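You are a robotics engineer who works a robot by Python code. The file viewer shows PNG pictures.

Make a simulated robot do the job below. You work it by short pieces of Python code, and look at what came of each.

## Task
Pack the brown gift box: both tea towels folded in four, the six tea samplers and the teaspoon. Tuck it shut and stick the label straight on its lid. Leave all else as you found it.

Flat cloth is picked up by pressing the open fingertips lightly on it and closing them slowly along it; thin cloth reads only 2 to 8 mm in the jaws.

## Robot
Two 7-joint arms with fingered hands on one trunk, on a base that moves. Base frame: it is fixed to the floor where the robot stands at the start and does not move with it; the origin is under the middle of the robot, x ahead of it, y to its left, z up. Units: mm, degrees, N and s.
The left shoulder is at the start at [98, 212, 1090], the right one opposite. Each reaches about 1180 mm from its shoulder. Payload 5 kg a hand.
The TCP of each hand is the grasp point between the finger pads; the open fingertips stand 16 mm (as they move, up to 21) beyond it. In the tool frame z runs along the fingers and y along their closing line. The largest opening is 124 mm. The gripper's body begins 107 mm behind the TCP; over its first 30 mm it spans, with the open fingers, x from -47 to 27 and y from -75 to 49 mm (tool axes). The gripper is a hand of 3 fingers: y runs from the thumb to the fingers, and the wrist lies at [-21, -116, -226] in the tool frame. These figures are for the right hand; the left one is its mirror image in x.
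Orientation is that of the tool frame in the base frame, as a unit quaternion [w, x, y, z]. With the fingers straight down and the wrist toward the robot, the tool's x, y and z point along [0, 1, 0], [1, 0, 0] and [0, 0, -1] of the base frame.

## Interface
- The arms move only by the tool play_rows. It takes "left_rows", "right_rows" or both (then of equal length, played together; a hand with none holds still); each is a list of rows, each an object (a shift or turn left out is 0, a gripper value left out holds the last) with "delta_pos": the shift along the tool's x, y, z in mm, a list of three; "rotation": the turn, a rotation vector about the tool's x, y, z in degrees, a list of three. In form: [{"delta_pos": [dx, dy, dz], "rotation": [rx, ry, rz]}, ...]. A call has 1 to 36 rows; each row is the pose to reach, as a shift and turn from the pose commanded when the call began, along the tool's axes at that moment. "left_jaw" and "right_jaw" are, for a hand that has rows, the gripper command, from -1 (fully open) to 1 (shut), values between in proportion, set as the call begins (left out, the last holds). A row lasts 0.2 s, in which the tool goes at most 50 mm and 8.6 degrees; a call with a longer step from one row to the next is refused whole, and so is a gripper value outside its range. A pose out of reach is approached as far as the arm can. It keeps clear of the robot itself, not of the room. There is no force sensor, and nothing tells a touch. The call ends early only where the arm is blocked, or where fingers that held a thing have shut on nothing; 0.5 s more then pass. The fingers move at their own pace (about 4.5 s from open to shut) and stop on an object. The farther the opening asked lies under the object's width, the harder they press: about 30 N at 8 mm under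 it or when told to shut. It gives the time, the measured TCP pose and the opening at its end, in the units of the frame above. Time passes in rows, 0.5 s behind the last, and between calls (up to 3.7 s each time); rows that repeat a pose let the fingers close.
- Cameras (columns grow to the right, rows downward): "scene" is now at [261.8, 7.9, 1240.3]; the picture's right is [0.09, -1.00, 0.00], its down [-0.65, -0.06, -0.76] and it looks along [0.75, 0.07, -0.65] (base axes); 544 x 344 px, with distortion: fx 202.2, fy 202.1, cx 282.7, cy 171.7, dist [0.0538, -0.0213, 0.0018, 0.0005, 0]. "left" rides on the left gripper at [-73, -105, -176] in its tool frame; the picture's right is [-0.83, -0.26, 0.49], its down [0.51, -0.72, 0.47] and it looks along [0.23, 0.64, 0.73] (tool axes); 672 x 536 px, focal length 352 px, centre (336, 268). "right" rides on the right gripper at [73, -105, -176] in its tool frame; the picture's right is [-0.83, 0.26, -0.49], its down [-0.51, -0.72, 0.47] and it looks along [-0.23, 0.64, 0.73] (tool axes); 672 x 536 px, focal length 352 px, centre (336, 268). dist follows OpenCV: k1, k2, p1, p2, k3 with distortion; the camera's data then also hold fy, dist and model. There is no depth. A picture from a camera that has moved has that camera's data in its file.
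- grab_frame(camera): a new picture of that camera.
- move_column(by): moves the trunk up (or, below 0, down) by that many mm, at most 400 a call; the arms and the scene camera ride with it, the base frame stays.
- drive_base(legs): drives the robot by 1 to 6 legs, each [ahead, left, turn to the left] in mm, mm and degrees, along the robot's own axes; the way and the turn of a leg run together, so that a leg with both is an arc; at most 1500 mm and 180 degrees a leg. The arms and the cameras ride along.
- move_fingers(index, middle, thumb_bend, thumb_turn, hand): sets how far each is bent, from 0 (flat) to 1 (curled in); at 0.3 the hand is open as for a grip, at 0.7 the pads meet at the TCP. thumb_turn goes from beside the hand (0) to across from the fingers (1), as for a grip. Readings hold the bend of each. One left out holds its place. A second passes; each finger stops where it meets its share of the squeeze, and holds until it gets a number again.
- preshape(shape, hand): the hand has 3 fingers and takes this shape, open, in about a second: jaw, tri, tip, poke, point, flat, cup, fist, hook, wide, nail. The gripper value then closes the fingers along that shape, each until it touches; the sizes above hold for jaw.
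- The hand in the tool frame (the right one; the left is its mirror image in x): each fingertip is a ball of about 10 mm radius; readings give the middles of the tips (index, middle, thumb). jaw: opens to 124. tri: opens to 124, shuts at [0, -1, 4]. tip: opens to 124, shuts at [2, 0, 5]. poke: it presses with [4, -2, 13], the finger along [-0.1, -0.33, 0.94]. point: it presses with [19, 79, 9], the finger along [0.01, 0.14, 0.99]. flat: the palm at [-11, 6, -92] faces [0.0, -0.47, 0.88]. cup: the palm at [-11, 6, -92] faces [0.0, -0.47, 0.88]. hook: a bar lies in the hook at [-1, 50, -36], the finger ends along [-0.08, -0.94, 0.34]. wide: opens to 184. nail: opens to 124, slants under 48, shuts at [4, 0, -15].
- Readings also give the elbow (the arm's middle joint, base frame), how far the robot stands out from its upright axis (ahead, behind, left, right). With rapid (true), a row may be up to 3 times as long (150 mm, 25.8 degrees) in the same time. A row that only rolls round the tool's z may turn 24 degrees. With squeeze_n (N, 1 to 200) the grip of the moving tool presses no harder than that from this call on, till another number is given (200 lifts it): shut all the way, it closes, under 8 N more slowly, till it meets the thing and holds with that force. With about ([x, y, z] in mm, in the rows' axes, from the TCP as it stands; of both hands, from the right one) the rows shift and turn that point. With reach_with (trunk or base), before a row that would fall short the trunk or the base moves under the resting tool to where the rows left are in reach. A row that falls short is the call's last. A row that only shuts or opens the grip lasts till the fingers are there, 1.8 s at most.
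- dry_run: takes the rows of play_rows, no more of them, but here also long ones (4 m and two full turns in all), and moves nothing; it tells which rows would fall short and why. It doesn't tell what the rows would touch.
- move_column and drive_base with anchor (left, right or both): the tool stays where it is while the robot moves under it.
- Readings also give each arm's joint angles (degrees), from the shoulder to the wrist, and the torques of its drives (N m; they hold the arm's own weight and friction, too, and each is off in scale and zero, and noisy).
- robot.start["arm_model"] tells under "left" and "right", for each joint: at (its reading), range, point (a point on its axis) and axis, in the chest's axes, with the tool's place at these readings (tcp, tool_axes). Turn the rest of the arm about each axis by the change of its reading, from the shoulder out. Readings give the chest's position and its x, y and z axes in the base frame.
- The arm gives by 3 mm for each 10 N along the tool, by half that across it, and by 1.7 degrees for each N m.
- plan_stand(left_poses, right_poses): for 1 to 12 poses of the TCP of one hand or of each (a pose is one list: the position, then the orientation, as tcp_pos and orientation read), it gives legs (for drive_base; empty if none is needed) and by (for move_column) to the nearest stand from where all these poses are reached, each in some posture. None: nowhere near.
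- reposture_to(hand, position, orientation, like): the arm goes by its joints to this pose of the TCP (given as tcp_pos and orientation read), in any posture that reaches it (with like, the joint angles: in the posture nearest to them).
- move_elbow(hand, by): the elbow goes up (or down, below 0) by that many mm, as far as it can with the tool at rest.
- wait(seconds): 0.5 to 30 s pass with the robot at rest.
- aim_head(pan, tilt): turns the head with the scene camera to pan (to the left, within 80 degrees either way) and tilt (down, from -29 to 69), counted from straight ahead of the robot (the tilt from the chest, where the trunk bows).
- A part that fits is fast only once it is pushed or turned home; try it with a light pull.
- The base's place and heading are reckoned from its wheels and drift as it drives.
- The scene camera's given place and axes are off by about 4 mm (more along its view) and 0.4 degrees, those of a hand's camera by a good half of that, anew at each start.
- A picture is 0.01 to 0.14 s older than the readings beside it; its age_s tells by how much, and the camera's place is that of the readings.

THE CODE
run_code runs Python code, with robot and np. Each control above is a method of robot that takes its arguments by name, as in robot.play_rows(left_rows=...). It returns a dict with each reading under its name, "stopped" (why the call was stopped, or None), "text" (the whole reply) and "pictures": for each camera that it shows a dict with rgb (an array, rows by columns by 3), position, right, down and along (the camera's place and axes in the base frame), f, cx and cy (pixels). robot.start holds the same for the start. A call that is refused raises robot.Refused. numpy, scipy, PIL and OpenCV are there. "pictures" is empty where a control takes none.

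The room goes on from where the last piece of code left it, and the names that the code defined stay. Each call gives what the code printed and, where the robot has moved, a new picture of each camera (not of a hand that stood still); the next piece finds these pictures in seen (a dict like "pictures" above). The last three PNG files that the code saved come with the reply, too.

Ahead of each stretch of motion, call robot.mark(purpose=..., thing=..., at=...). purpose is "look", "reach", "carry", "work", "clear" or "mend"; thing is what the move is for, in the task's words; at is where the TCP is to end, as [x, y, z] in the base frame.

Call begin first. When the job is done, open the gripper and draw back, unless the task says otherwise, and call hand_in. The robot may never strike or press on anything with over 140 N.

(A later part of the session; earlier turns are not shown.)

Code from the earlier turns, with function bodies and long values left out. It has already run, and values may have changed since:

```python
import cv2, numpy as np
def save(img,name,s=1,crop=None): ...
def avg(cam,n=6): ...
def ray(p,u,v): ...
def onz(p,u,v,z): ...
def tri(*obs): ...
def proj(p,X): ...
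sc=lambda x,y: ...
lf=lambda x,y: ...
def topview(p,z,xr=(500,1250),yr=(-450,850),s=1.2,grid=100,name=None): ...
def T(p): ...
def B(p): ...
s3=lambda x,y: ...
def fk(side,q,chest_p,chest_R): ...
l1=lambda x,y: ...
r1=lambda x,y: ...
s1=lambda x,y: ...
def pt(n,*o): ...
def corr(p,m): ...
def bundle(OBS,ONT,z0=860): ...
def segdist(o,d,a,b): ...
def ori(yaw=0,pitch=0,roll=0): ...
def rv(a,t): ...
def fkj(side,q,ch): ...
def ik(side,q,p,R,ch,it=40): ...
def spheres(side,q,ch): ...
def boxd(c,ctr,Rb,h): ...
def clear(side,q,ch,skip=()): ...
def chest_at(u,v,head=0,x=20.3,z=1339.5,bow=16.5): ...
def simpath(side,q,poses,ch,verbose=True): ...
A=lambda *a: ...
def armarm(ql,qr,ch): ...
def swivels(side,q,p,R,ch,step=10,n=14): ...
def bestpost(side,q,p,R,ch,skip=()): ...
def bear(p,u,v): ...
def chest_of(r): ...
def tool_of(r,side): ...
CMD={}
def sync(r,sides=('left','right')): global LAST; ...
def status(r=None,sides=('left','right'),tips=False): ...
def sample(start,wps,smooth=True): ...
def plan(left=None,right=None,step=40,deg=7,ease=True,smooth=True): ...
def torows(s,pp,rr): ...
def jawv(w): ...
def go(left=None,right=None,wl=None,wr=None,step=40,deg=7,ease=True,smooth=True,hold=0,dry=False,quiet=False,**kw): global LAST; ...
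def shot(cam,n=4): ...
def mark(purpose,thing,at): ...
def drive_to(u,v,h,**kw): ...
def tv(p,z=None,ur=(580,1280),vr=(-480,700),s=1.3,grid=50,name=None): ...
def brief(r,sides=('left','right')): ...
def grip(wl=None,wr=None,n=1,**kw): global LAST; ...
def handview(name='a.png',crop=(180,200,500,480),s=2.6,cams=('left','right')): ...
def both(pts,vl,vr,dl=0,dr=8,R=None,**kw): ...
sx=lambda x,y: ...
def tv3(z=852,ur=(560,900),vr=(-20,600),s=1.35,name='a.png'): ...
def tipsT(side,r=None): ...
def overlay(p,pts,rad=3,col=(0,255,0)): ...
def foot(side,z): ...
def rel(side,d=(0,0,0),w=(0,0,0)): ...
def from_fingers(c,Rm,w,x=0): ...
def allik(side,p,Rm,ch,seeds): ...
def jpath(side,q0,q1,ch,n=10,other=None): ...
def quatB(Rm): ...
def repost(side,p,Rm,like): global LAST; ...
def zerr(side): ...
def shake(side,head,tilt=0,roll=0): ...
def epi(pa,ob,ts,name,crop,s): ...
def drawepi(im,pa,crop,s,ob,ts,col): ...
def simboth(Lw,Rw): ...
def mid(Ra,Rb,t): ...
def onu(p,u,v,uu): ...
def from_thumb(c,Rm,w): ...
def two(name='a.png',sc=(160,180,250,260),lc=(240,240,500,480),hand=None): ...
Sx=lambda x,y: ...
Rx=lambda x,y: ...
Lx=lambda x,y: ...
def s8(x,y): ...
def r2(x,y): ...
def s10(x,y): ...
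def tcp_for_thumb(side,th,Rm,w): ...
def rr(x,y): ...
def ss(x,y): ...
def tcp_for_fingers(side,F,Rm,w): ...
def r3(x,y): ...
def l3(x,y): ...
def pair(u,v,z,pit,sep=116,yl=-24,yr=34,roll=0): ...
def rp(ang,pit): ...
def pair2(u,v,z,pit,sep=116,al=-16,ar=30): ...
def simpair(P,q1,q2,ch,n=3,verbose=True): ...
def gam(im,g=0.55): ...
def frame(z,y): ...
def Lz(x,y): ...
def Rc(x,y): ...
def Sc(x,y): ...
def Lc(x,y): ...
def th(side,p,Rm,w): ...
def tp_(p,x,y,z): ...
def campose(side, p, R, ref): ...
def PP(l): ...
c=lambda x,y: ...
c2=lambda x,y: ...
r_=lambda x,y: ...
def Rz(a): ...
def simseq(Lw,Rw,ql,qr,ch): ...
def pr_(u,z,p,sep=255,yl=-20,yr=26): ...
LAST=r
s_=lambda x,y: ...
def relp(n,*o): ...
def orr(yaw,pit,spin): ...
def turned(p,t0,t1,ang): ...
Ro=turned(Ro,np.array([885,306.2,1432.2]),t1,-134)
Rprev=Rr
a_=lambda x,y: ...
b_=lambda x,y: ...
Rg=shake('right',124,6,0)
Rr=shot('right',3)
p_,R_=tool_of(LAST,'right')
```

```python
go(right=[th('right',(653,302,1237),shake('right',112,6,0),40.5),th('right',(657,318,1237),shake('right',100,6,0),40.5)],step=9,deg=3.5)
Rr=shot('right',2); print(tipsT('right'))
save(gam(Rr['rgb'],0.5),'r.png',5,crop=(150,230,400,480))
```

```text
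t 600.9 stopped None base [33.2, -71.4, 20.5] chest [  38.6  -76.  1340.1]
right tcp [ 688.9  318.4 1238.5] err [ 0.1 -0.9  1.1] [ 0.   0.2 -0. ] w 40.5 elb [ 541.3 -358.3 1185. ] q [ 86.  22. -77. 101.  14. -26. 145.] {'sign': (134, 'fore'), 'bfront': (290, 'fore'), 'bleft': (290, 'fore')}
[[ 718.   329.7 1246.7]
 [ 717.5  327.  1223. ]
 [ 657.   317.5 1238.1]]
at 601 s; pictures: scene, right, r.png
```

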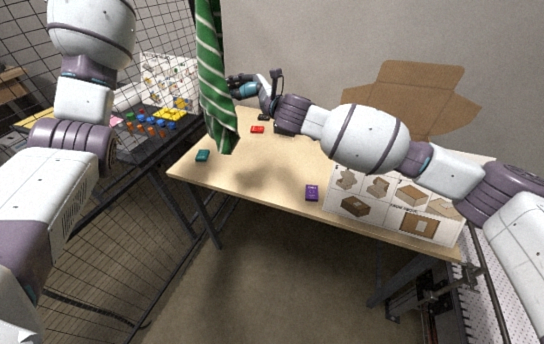

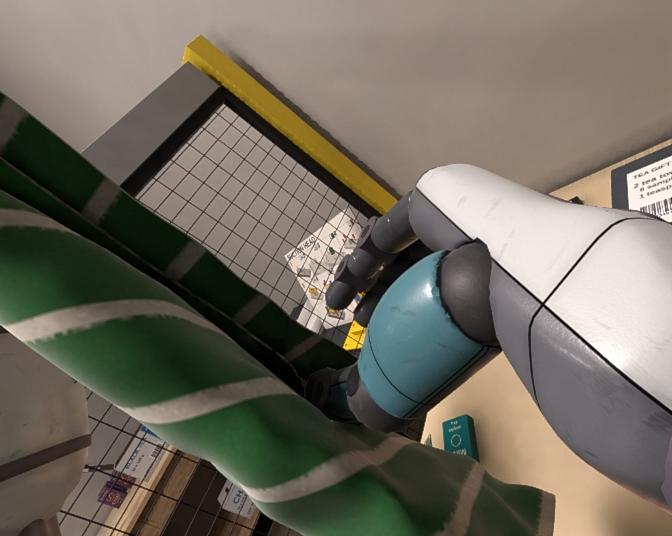

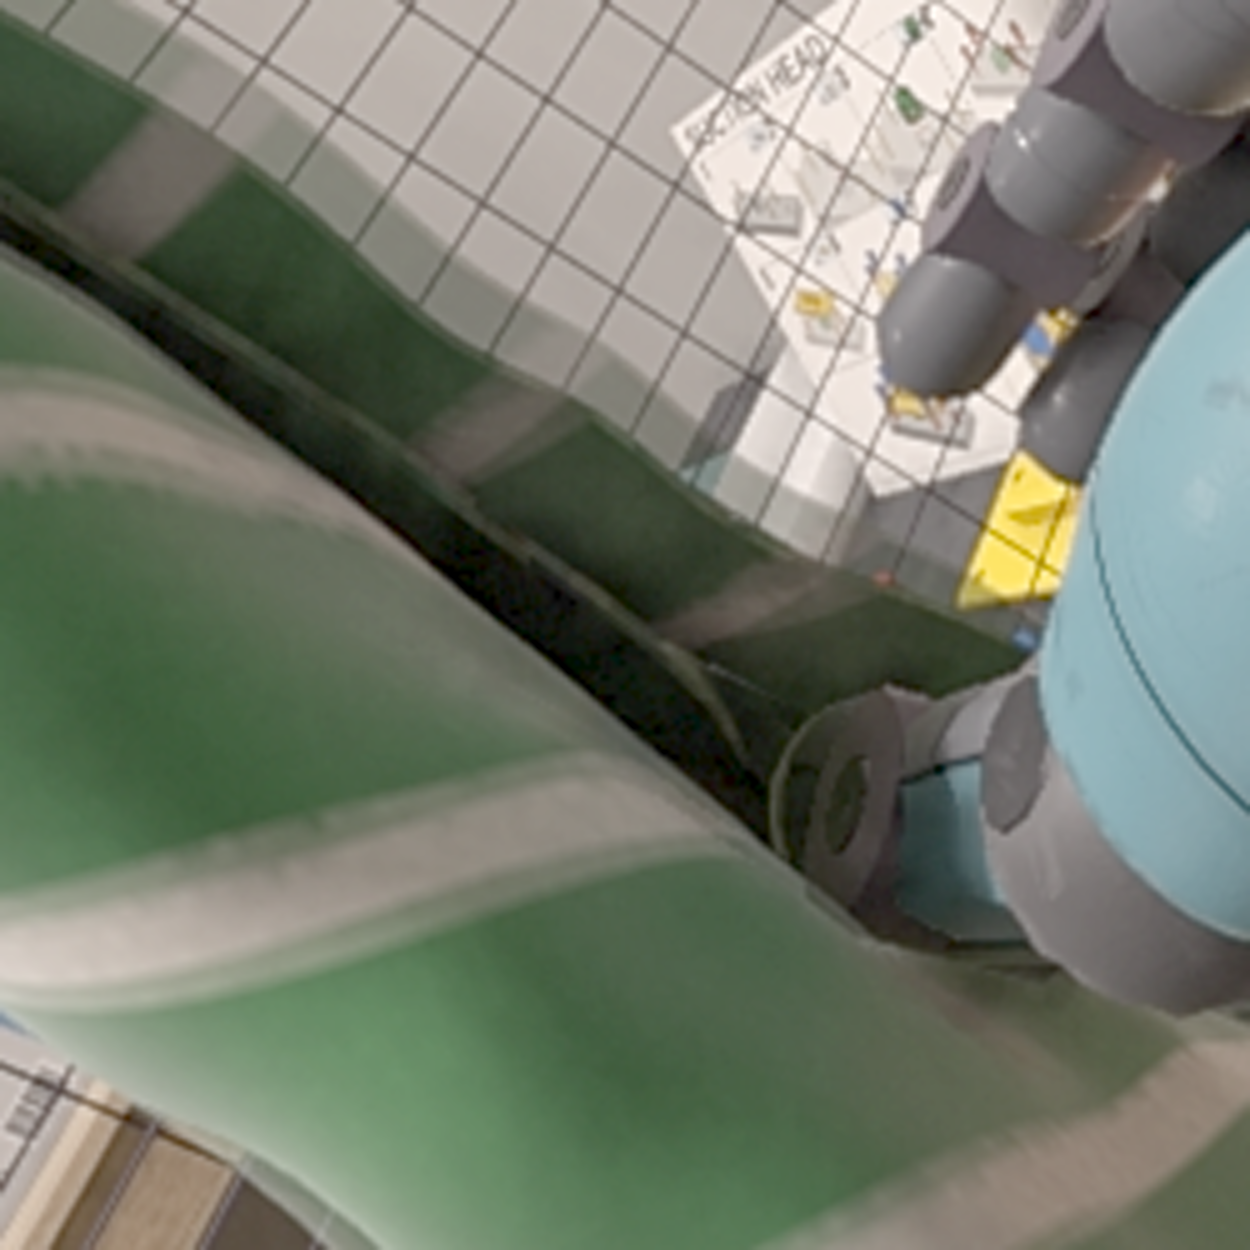

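```python
Rr=shot('right',3)
save(gam(Rr['rgb'],0.5),'r.png',5,crop=(150,230,400,480))
p_,R_=tool_of(LAST,'right')
for n,(x,y,z) in dict(h1=(820,570,1260),h2=(540,380,1299),h3=(195,135,1338)).items():
    X=np.array(tp_(Rr,*b_(x,y),z)); print(n,X,'tool',np.round(R_.T@(X-p_)))
```

```text
h1 [ 673.  303. 1260.] tool [ 20. -18. -15.]
h2 [ 671.  293. 1299.] tool [ 58. -22. -28.]
h3 [ 680.  309. 1338.] tool [ 98. -11. -18.]
at 604 s; pictures: r.png
```

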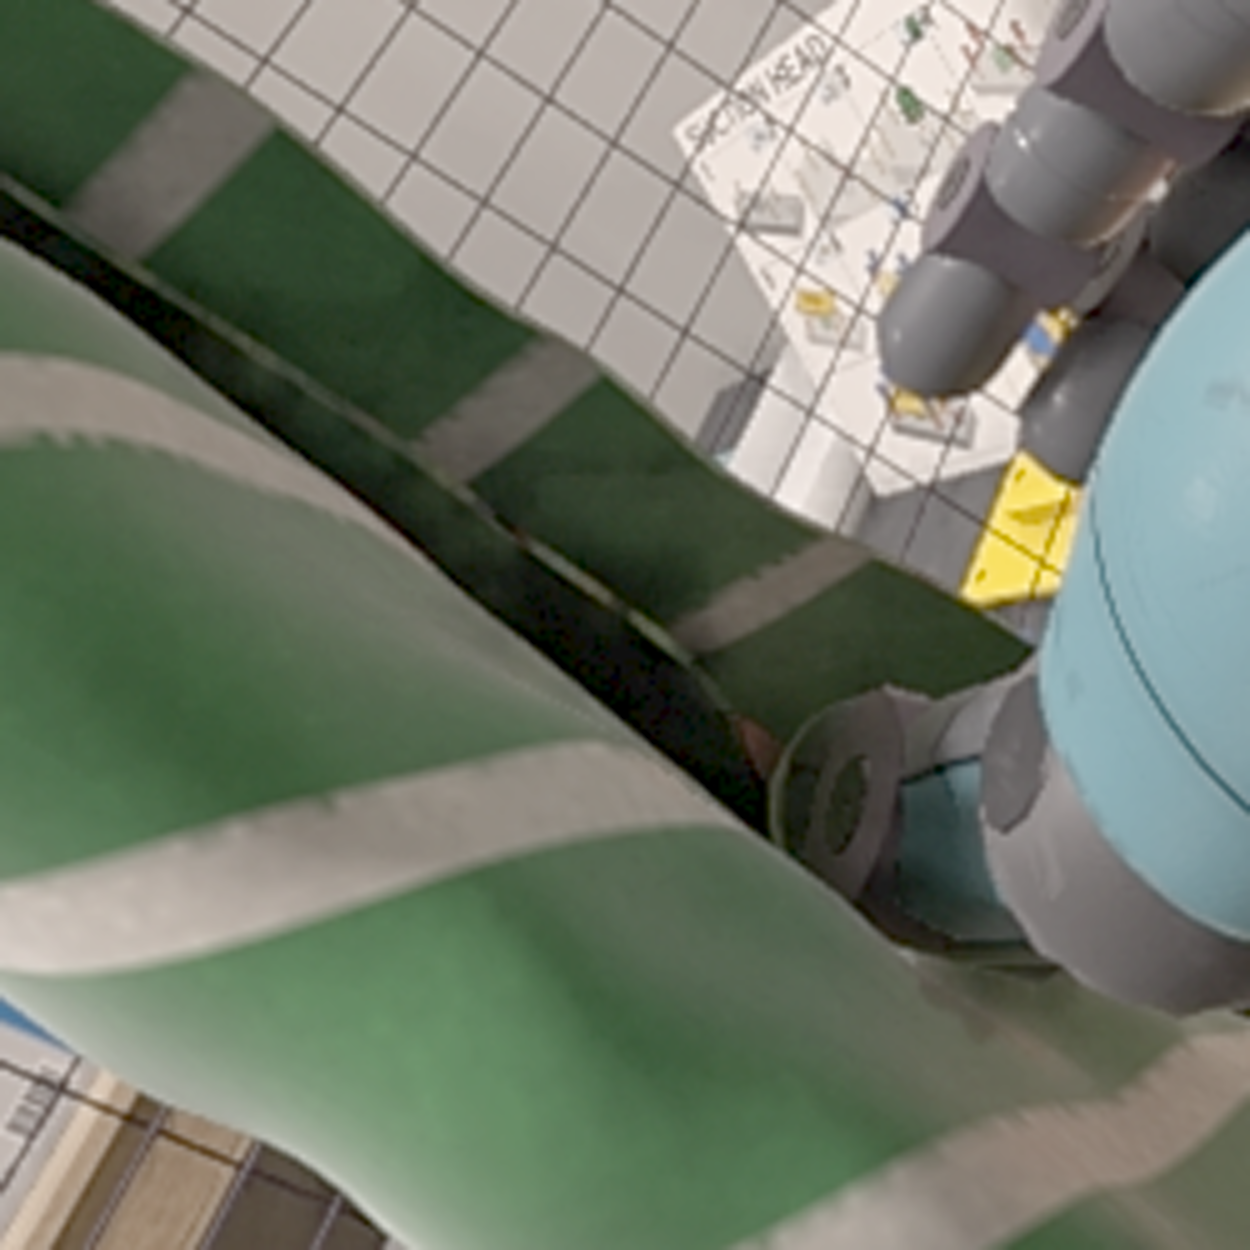

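```python
p_,R_=CMD['right']
go(right=[(p_+R_@np.array([1,-12,4.]),R_)],wr=0,step=2.2,ease=False,hold=2)
print(tipsT('right'))
mark('work','green tea towel: spread it',(640,105,1300))
go(right=[(np.array([700,265,1250.]),shake('right',92,10,-5))],step=15,deg=4)
Rr=shot('right',2); S=shot('scene',2)
save(gam(Rr['rgb'],0.5),'r.png',5,crop=(150,230,400,480))
```

```text
t 605.8 stopped None base [33.2, -71.4, 20.5] chest [  38.7  -75.9 1340. ]
right tcp [ 675.6  321.  1238.8] err [-0.7 -0.3  0.8] [0.1 0.3 0. ] w 0.0 elb [ 538.8 -356.4 1177.1] q [ 85.  22. -76. 103.  13. -27. 145.] {'sign': (139, 'fore'), 'bfront': (294, 'fore'), 'bleft': (294, 'fore')}
[[ 679.   327.5 1247.4]
 [ 676.1  323.6 1222.3]
 [ 663.3  322.8 1238.9]]
t 607.6 stopped None base [33.2, -71.4, 20.5] chest [  38.3  -76.3 1340.8]
right tcp [ 699.6  264.9 1250.1] err [-0.4 -0.1  0.1] [-0.2  0.1  0.2] w 0.0 elb [ 532.9 -400.2 1189.9] q [ 86.  27. -75. 108.  10. -35. 143.] {'sign': (153, 'fore'), 'bfront': (310, 'fore'), 'bleft': (313, 'fore')}
at 608 s; pictures: scene, right, r.png
```

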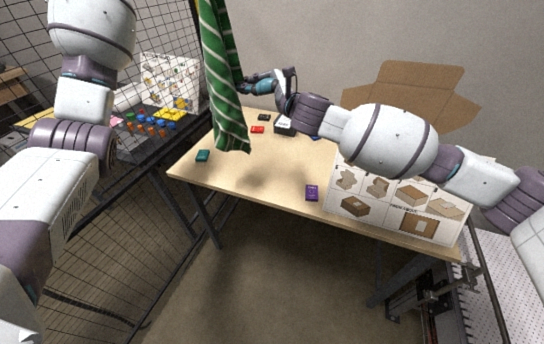

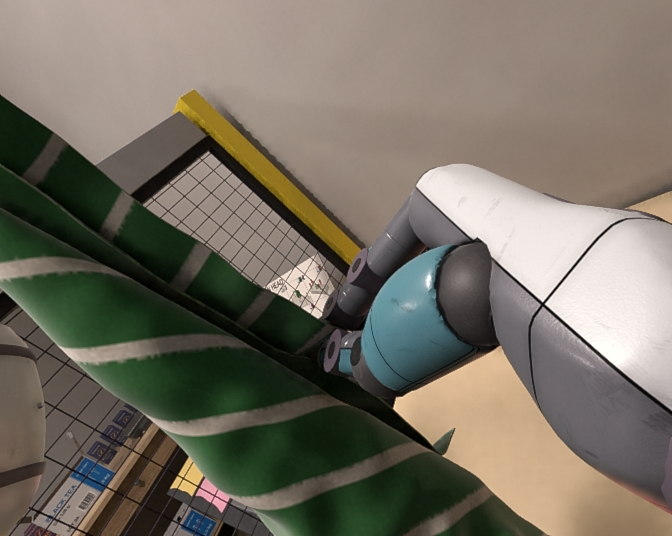

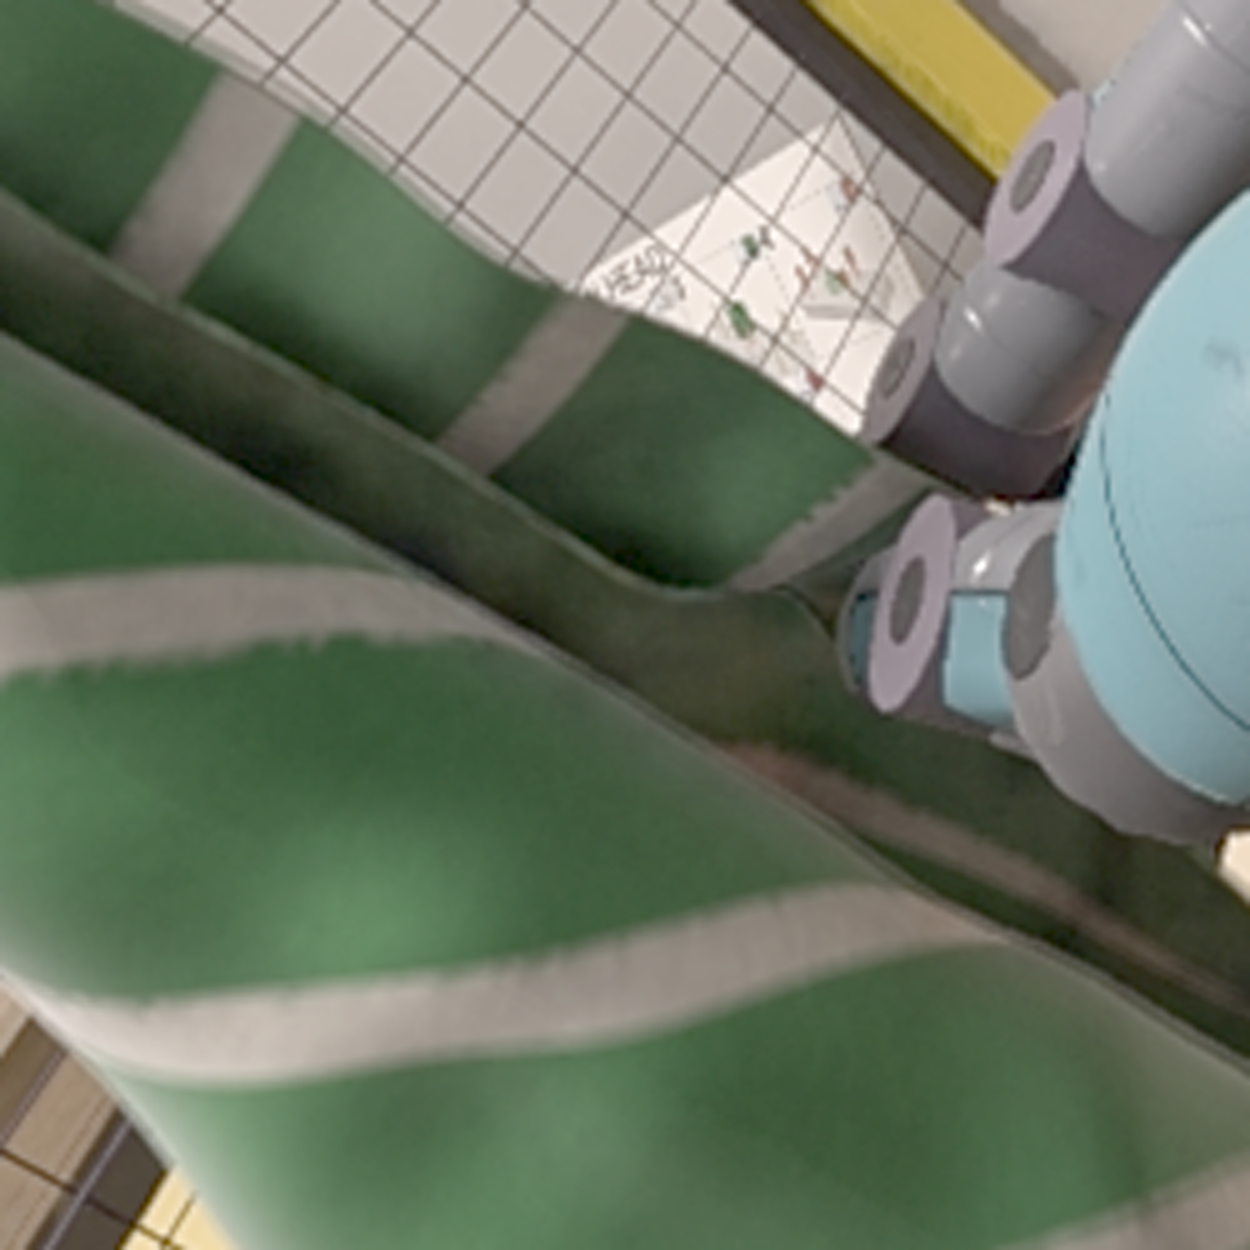

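```python
ch=chest_of(LAST); qL=np.array(LAST['left_joint angles']); qR=np.array(LAST['right_joint angles'])
Rend=ori(22,32,14); R0_=CMD['right'][1]
Lw=PP([(672,308,1478,-70,54,0),(682,342,1425,-52,47,0),(690,358,1350,-35,38,0)])
Rw=[(np.array([697,184,1262.]),mid(R0_,Rend,0.33)),(np.array([693,126,1300.]),mid(R0_,Rend,0.67)),(np.array([690,110,1350.]),Rend)]
simseq(Lw,Rw,qL,qR,ch); print([round(np.linalg.norm(a[0]-b[0])) for a,b in zip(Lw,Rw)])
```

```text
[ 672.  308. 1478.] e 0 [ 79  44 -13  83 128 -78 -41] ('fence', (106, 'fore')) | [ 697.  184. 1262.] e 0 [101  37 -86 116  20 -41 129] ('sign', (210, 'palm')) (291, 'knuckle', 'knuckle')
[ 682.  342. 1425.] e 0 [ 71  53 -14  93 116 -65 -34] ('fence', (90, 'fore')) | [ 693.  126. 1300.] e 0 [117  41 -94 121  31 -48 112] ('sign', (256, 'knuckle')) (277, 'knuckle', 'knuckle')
[ 690.  358. 1350.] e 0 [ 65  62 -19 103  99 -54 -18] ('fence', (62, 'elbow')) | [ 690.  110. 1350.] e 0 [131  37 -99 122  40 -58  96] ('sign', (314, 'thumb')) (239, 'knuckle', 'knuckle')
[250, 250, 248]
at 608 s; pictures: none, as the robot has not moved
```

```python
go(left=Lw,right=Rw,step=22,deg=5)
```

```text
t 614.4 stopped None base [33.2, -71.4, 20.5] chest [  38.7  -75.9 1339.4]
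left tcp [ 689.1  358.6 1350.5] err [-0.9  0.6  0.5] [-0.3 -0.2 -0. ] w 0.0 elb [ 153.7  580.  1207.1] q [ 66.  62. -19. 104. 100. -53. -19.] {'fence': (60, 'elbow'), 'sign': (514, 'knuckle'), 'flaps': (583, 'knuckle')}
right tcp [ 689.2  109.8 1350.3] err [-0.8 -0.2  0.3] [ 0.  -0.3  0. ] w 0.0 elb [ 497.2 -480.7 1496.2] q [131.  37. -99. 122.  40. -58.  96.] {'sign': (315, 'thumb'), 'lid': (437, 'knuckle'), 'flaps': (446, 'knuckle')}
at 615 s; pictures: scene, right, left
```

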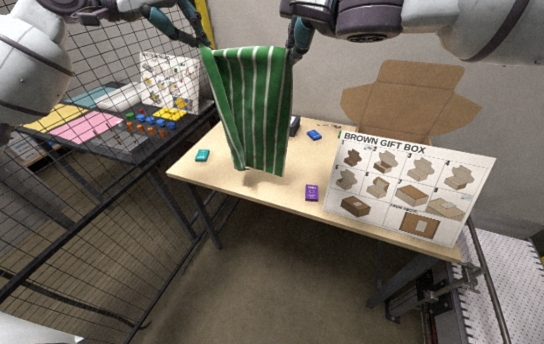

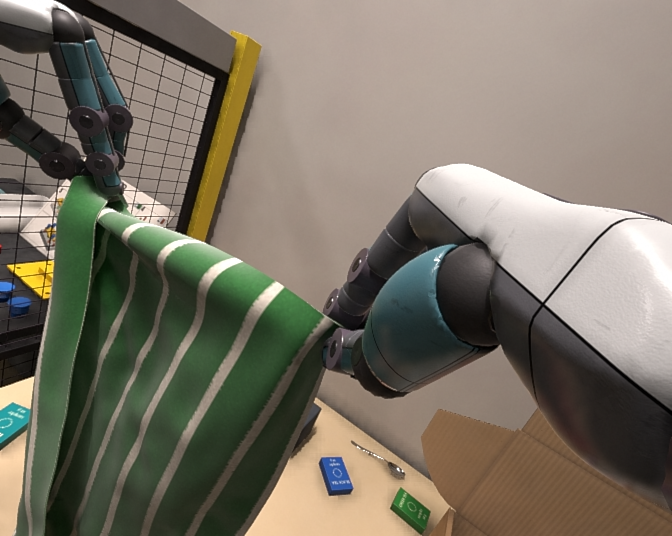

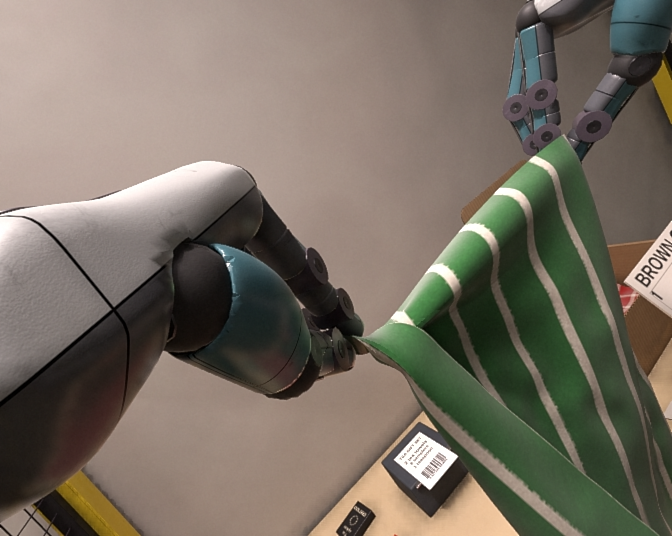

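```python
S=shot('scene',3); Rr=shot('right',3); L=shot('left',3)
save(S['rgb'],'s.png',5,crop=(150,0,380,220)); save(gam(Rr['rgb'],0.6),'r.png',2); save(gam(L['rgb'],0.6),'l.png',2)
```

```text
at 619 s; pictures: s.png, r.png, l.png
```

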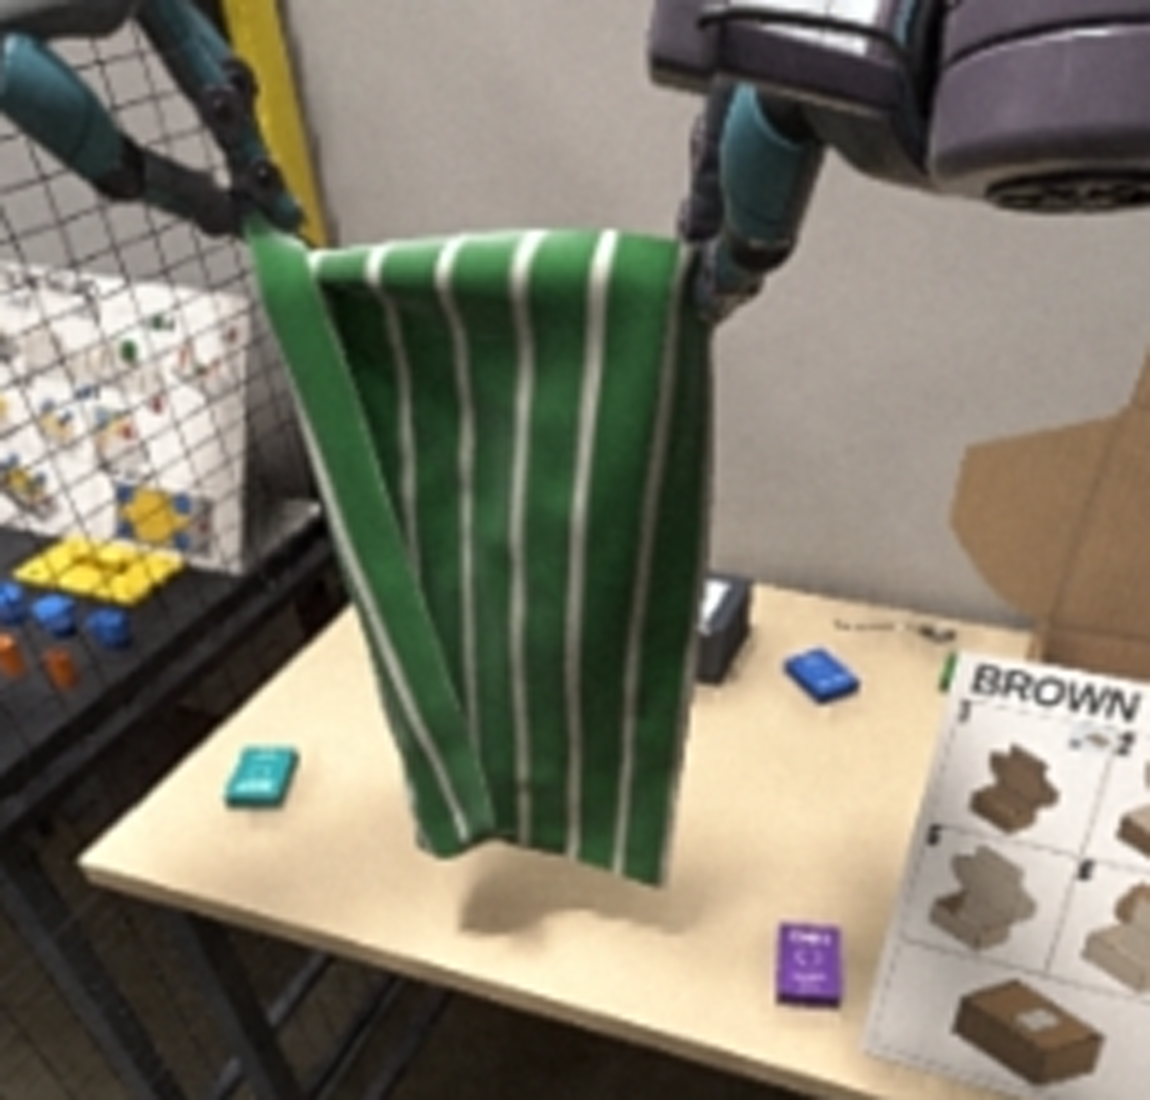

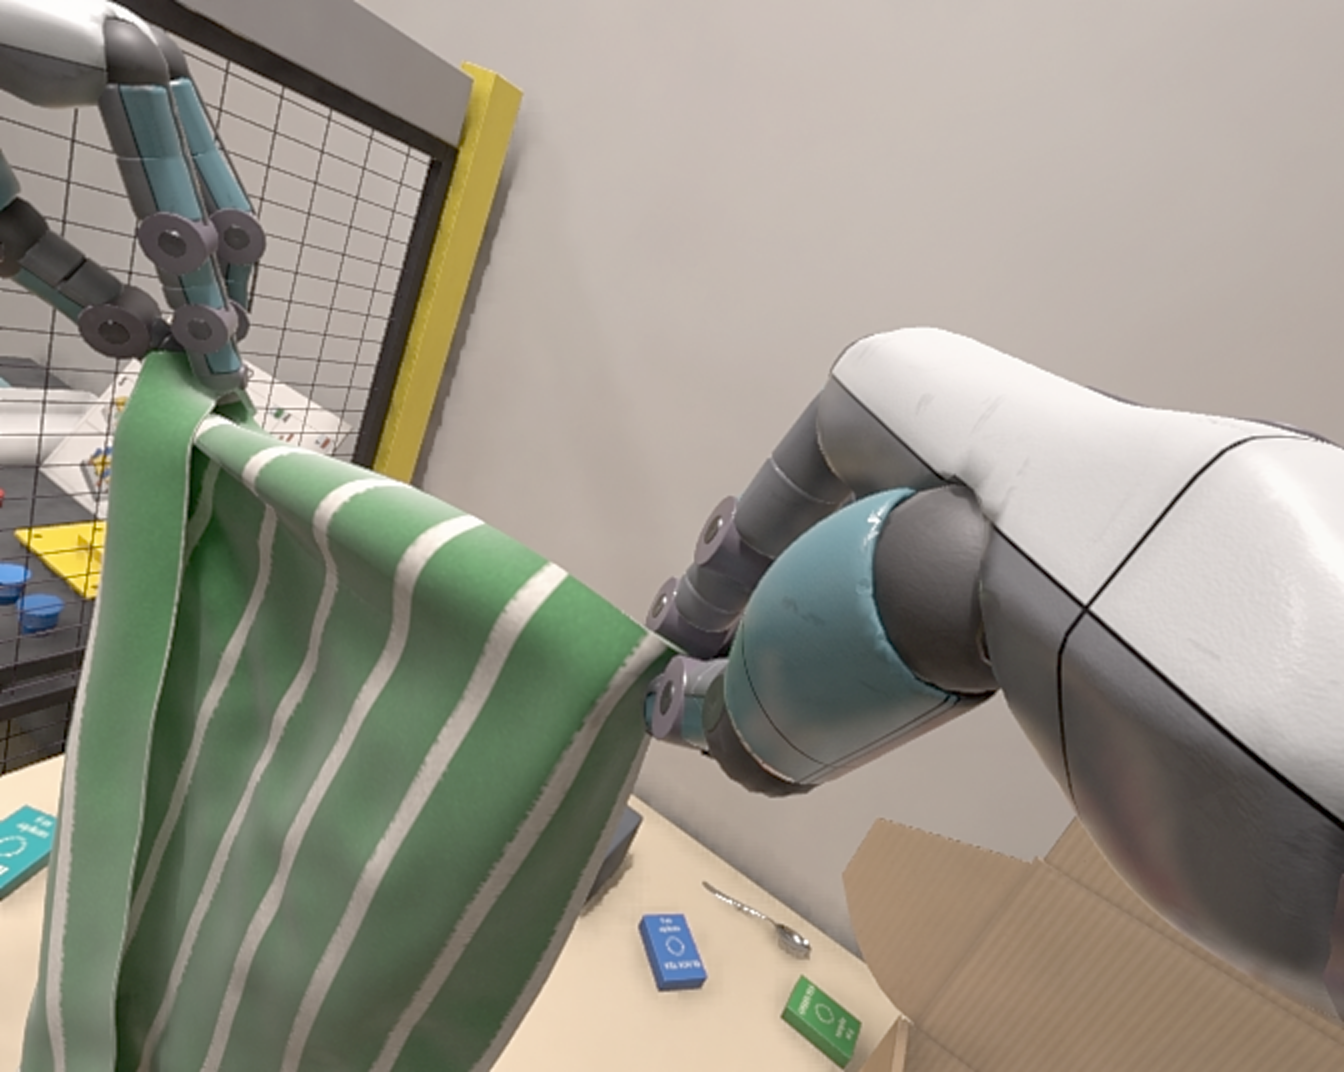

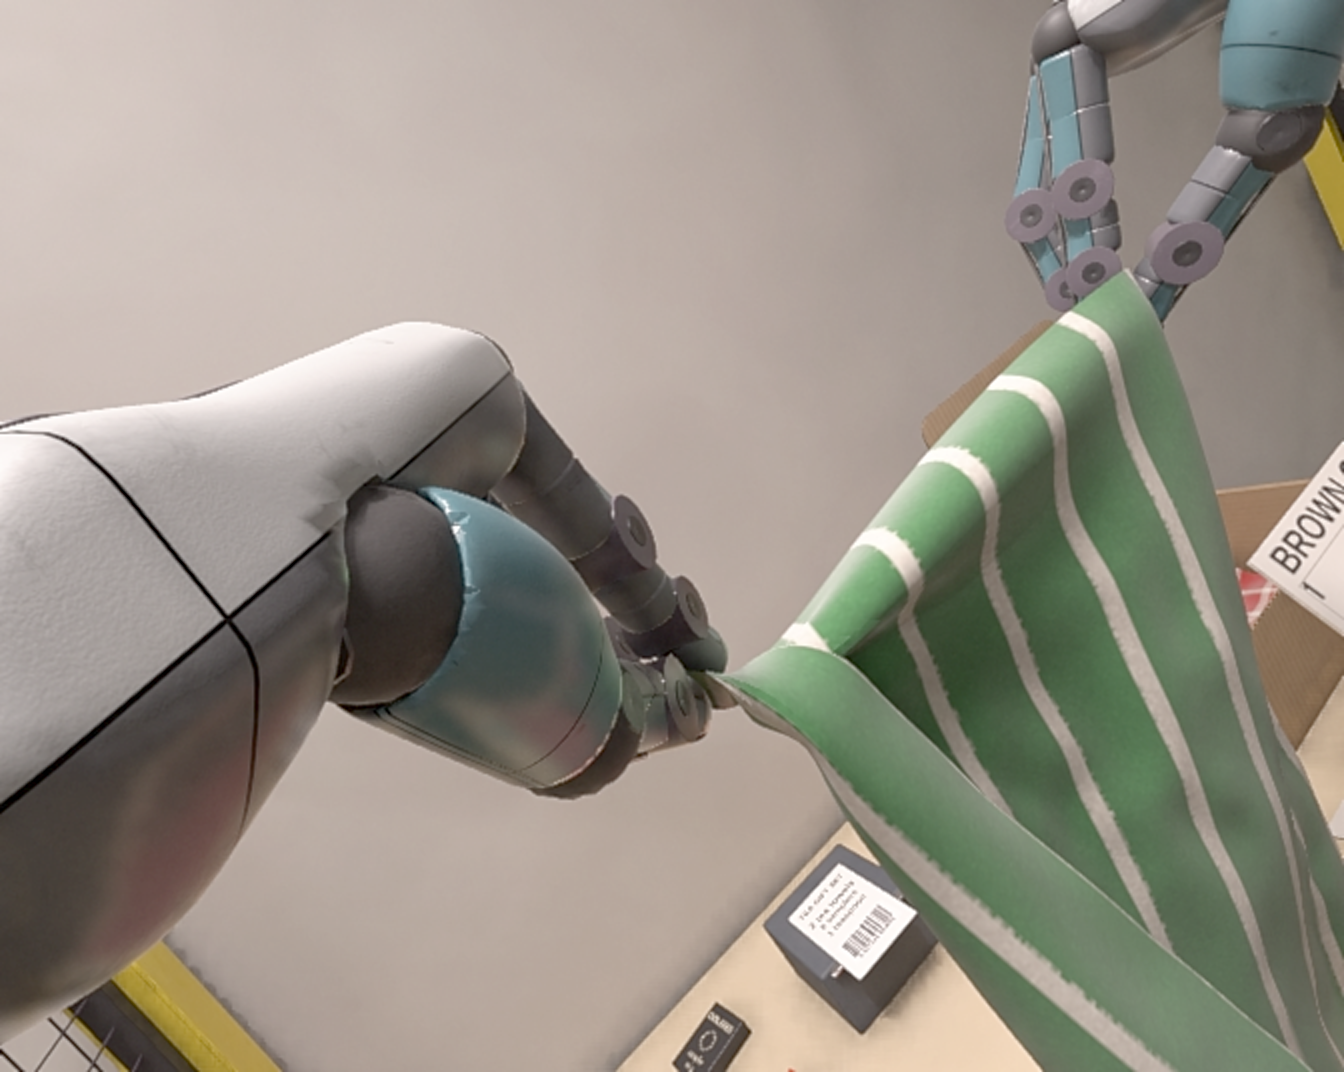

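```python
ch=chest_of(LAST); qL=np.array(LAST['left_joint angles']); qR=np.array(LAST['right_joint angles'])
Le=shake('left',-66,14,8); L0_=CMD['left'][1]
Lw=[(np.array([690,362,1255.]),mid(L0_,Le,0.33)),(np.array([690,335,1170.]),mid(L0_,Le,0.67)),(np.array([690,272,1115.]),Le)]
Rw=PP([(690,135,1350,22,32,4),(690,165,1350,21,32,-6),(690,192,1350,20,32,-16)])
simseq(Lw,Rw,qL,qR,ch); print([round(np.linalg.norm(a[0]-b[0])) for a,b in zip(Lw,Rw)]); print(np.round(Le,2))
```

```text
[ 690.  362. 1255.] e 0 [ 50  63 -16 103 106 -42  -7] ('fence', (62, 'elbow')) | [ 690.  135. 1350.] e 0 [ 134   29 -101  119   42  -68   95] ('sign', (333, 'thumb')) (252, 'knuckle', 'knuckle')
[ 690.  335. 1170.] e 0 [ 39  61 -17 105 109 -30   8] ('fence', (74, 'elbow')) | [ 690.  165. 1350.] e 0 [ 137   20 -103  114   45  -78   94] ('sign', (356, 'thumb')) (231, 'cam', 'cam')
[ 690.  272. 1115.] e 0 [ 37  62 -29 109 102 -13  36] ('fence', (77, 'elbow')) | [ 690.  192. 1350.] e 0 [ 139   11 -105  108   48  -86   91] ('sign', (379, 'thumb')) (191, 'cam', 'cam')
[246, 248, 248]
[[ 0.   0.9  0.4]
 [ 0.3  0.4 -0.9]
 [-1.   0.1 -0.2]]
at 619 s; pictures: none, as the robot has not moved
```

```python
mark('mend','green tea towel: pinch its left corner anew',Lw[-1][0])
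go(left=Lw,right=Rw,step=24,deg=6)
```

```text
t 622.3 stopped None base [33.2, -71.4, 20.5] chest [  39.   -76.2 1339.7]
left tcp [ 689.4  272.5 1116. ] err [-0.6  0.5  1. ] [ 0.2 -0.1  0.1] w 0.0 elb [  70.8  564.3 1123.1] q [ 38.  62. -29. 109. 103. -13.  36.] {'fence': (76, 'elbow'), 'disp': (373, 'knuckle'), 'sign': (385, 'thumb')}
right tcp [ 689.4  191.4 1350.2] err [-0.6 -0.6  0.2] [0.1 0.1 0. ] w 0.0 elb [ 501.9 -272.4 1582. ] q [ 139.   11. -105.  108.   48.  -86.   91.] {'sign': (380, 'thumb'), 'fence': (448, 'cam'), 'flaps': (494, 'knuckle')}
at 622 s; pictures: scene, right, left
```

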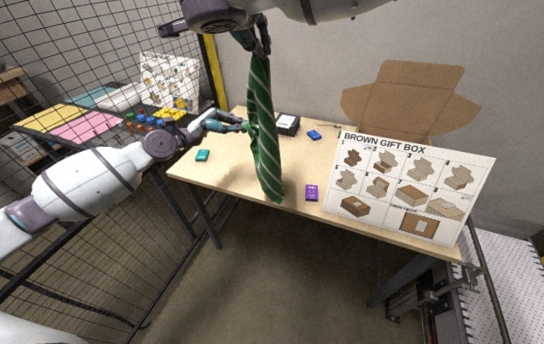

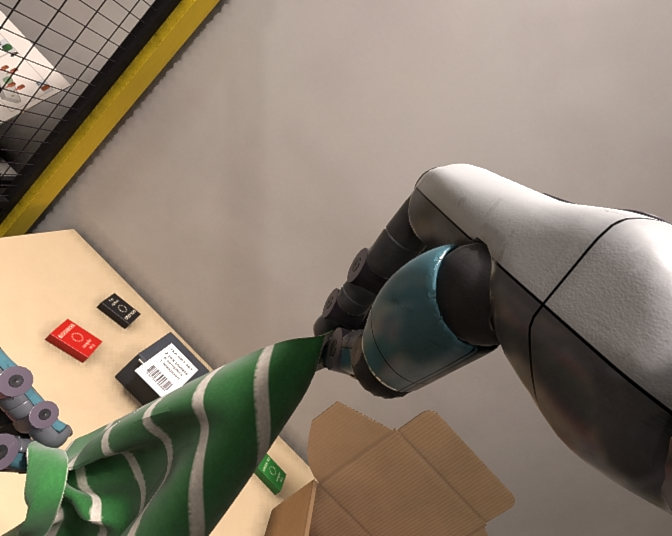

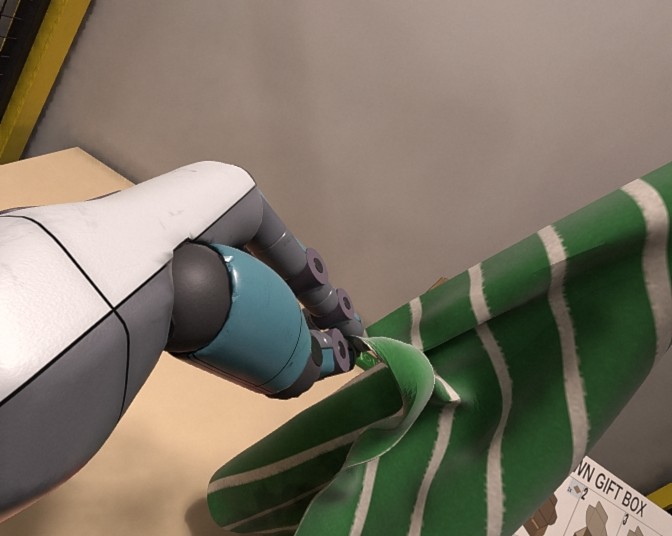

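```python
S=shot('scene',3); L=shot('left',3)
save(S['rgb'],'s.png',5,crop=(150,0,380,220)); save(gam(L['rgb'],0.6),'l.png',2)
```

```text
at 626 s; pictures: s.png, l.png
```

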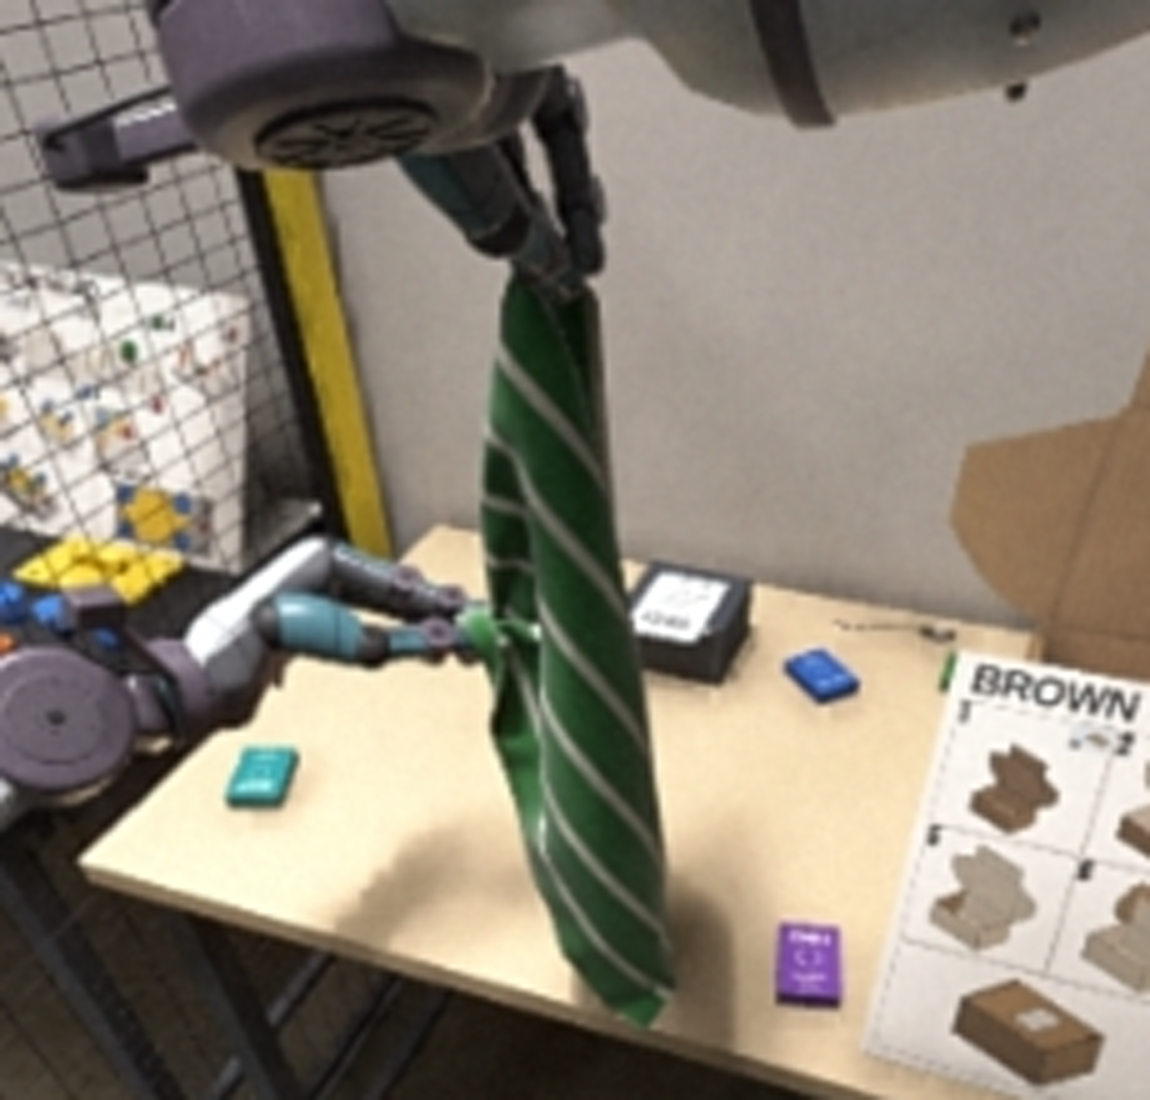

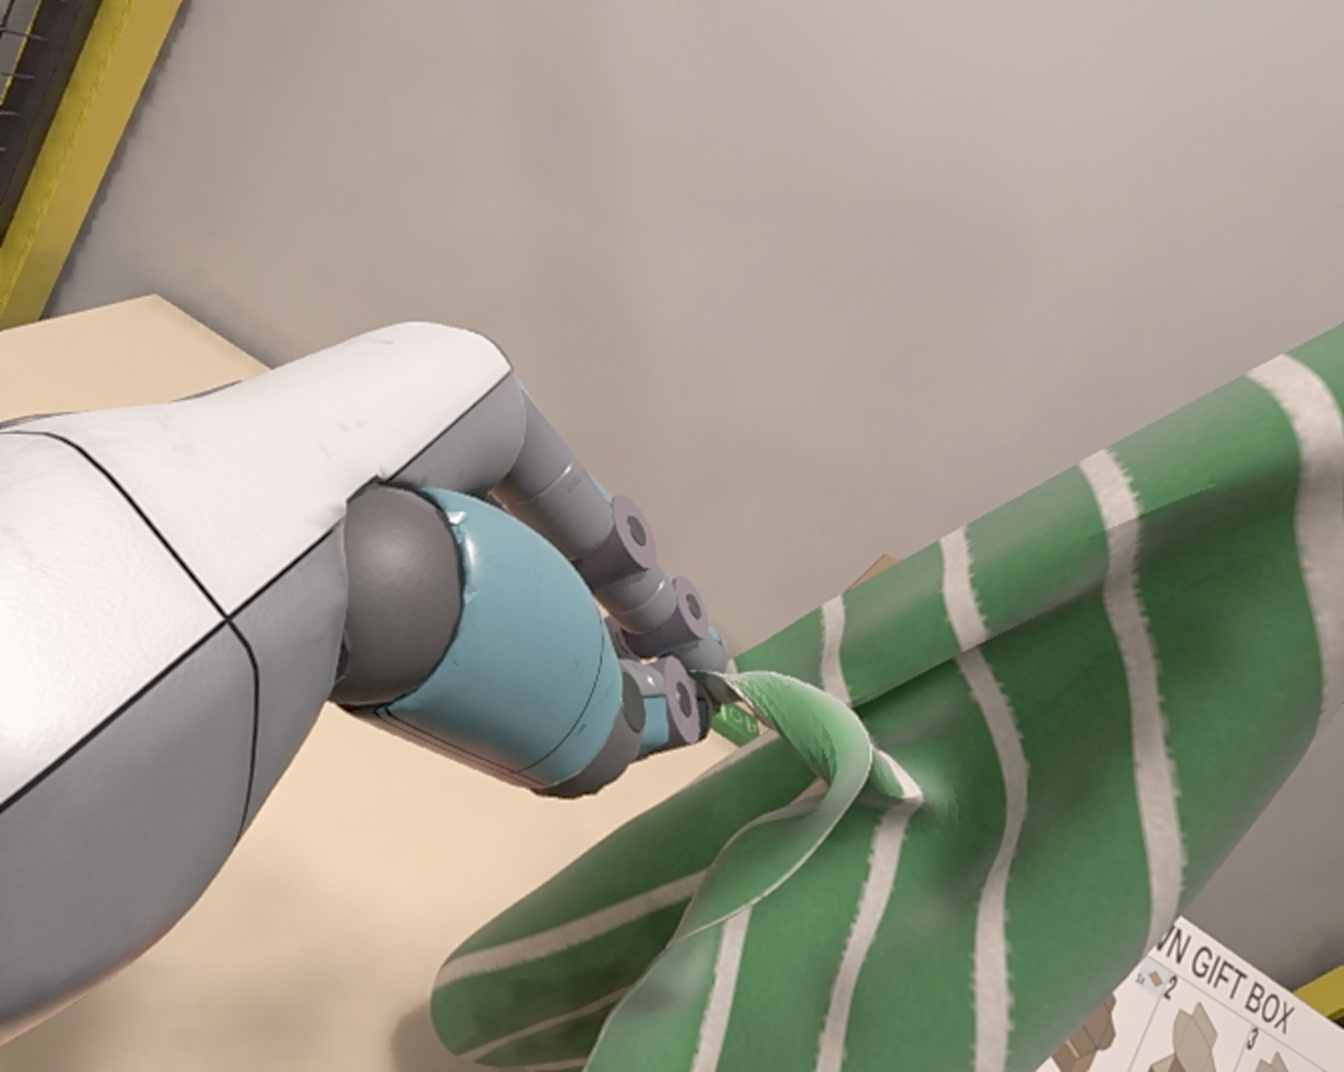

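```python
p_,R_=CMD['left']
go(left=[(p_+np.array([0,-6,-4.]),R_)],wl=42,step=1.5,ease=False)
go(left=[(np.array([688,300,1100.]),shake('left',-70,12,4))],step=12)
```

```text
t 628.0 stopped None base [33.2, -71.4, 20.5] chest [  38.9  -76.1 1339.6]
left tcp [ 689.4  266.7 1111.6] err [-0.6  0.7  0.6] [ 0.2 -0.1  0.1] w 41.8 elb [  73.   564.9 1124. ] q [ 38.  62. -30. 110. 101. -12.  38.] {'fence': (76, 'elbow'), 'disp': (370, 'knuckle'), 'sign': (378, 'thumb')}
t 629.4 stopped None base [33.2, -71.4, 20.5] chest [  38.3  -76.1 1340.5]
left tcp [ 687.   300.5 1100.5] err [-1.   0.5  0.5] [ 0.   0.  -0.2] w 41.9 elb [  66.1  544.8 1088.2] q [ 33.  58. -20. 104. 116. -24.  23.] {'fence': (95, 'elbow'), 'disp': (365, 'knuckle'), 'sign': (412, 'knuckle')}
at 629 s; pictures: scene, left
```

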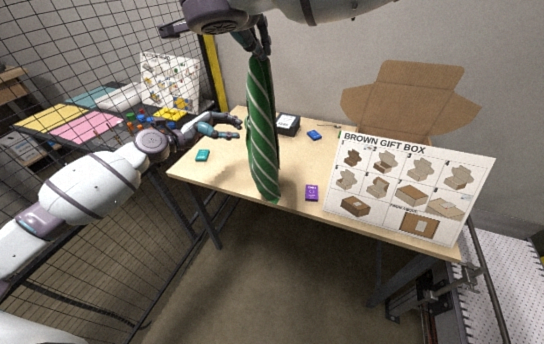

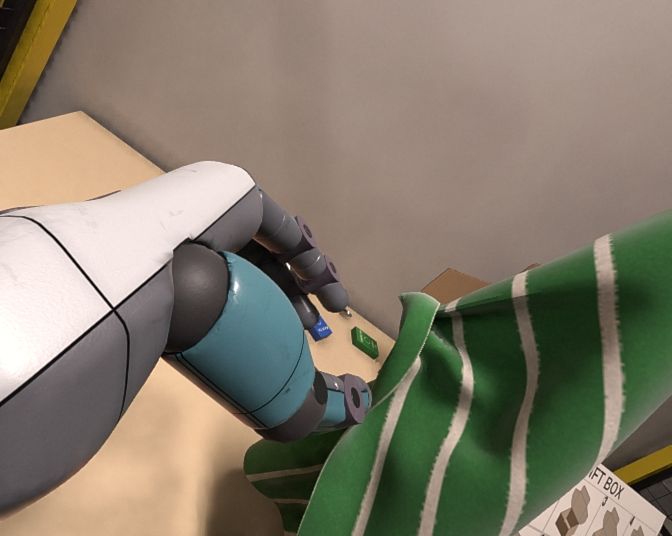

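```python
S=shot('scene',3); L=shot('left',3); Rr=shot('right',3)
save(S['rgb'],'s.png',7,crop=(200,30,330,220)); save(gam(L['rgb'],0.6),'l.png',2); save(gam(Rr['rgb'],0.6),'r.png',4,crop=(0,290,360,536))
```

```text
at 631 s; pictures: s.png, l.png, r.png
```

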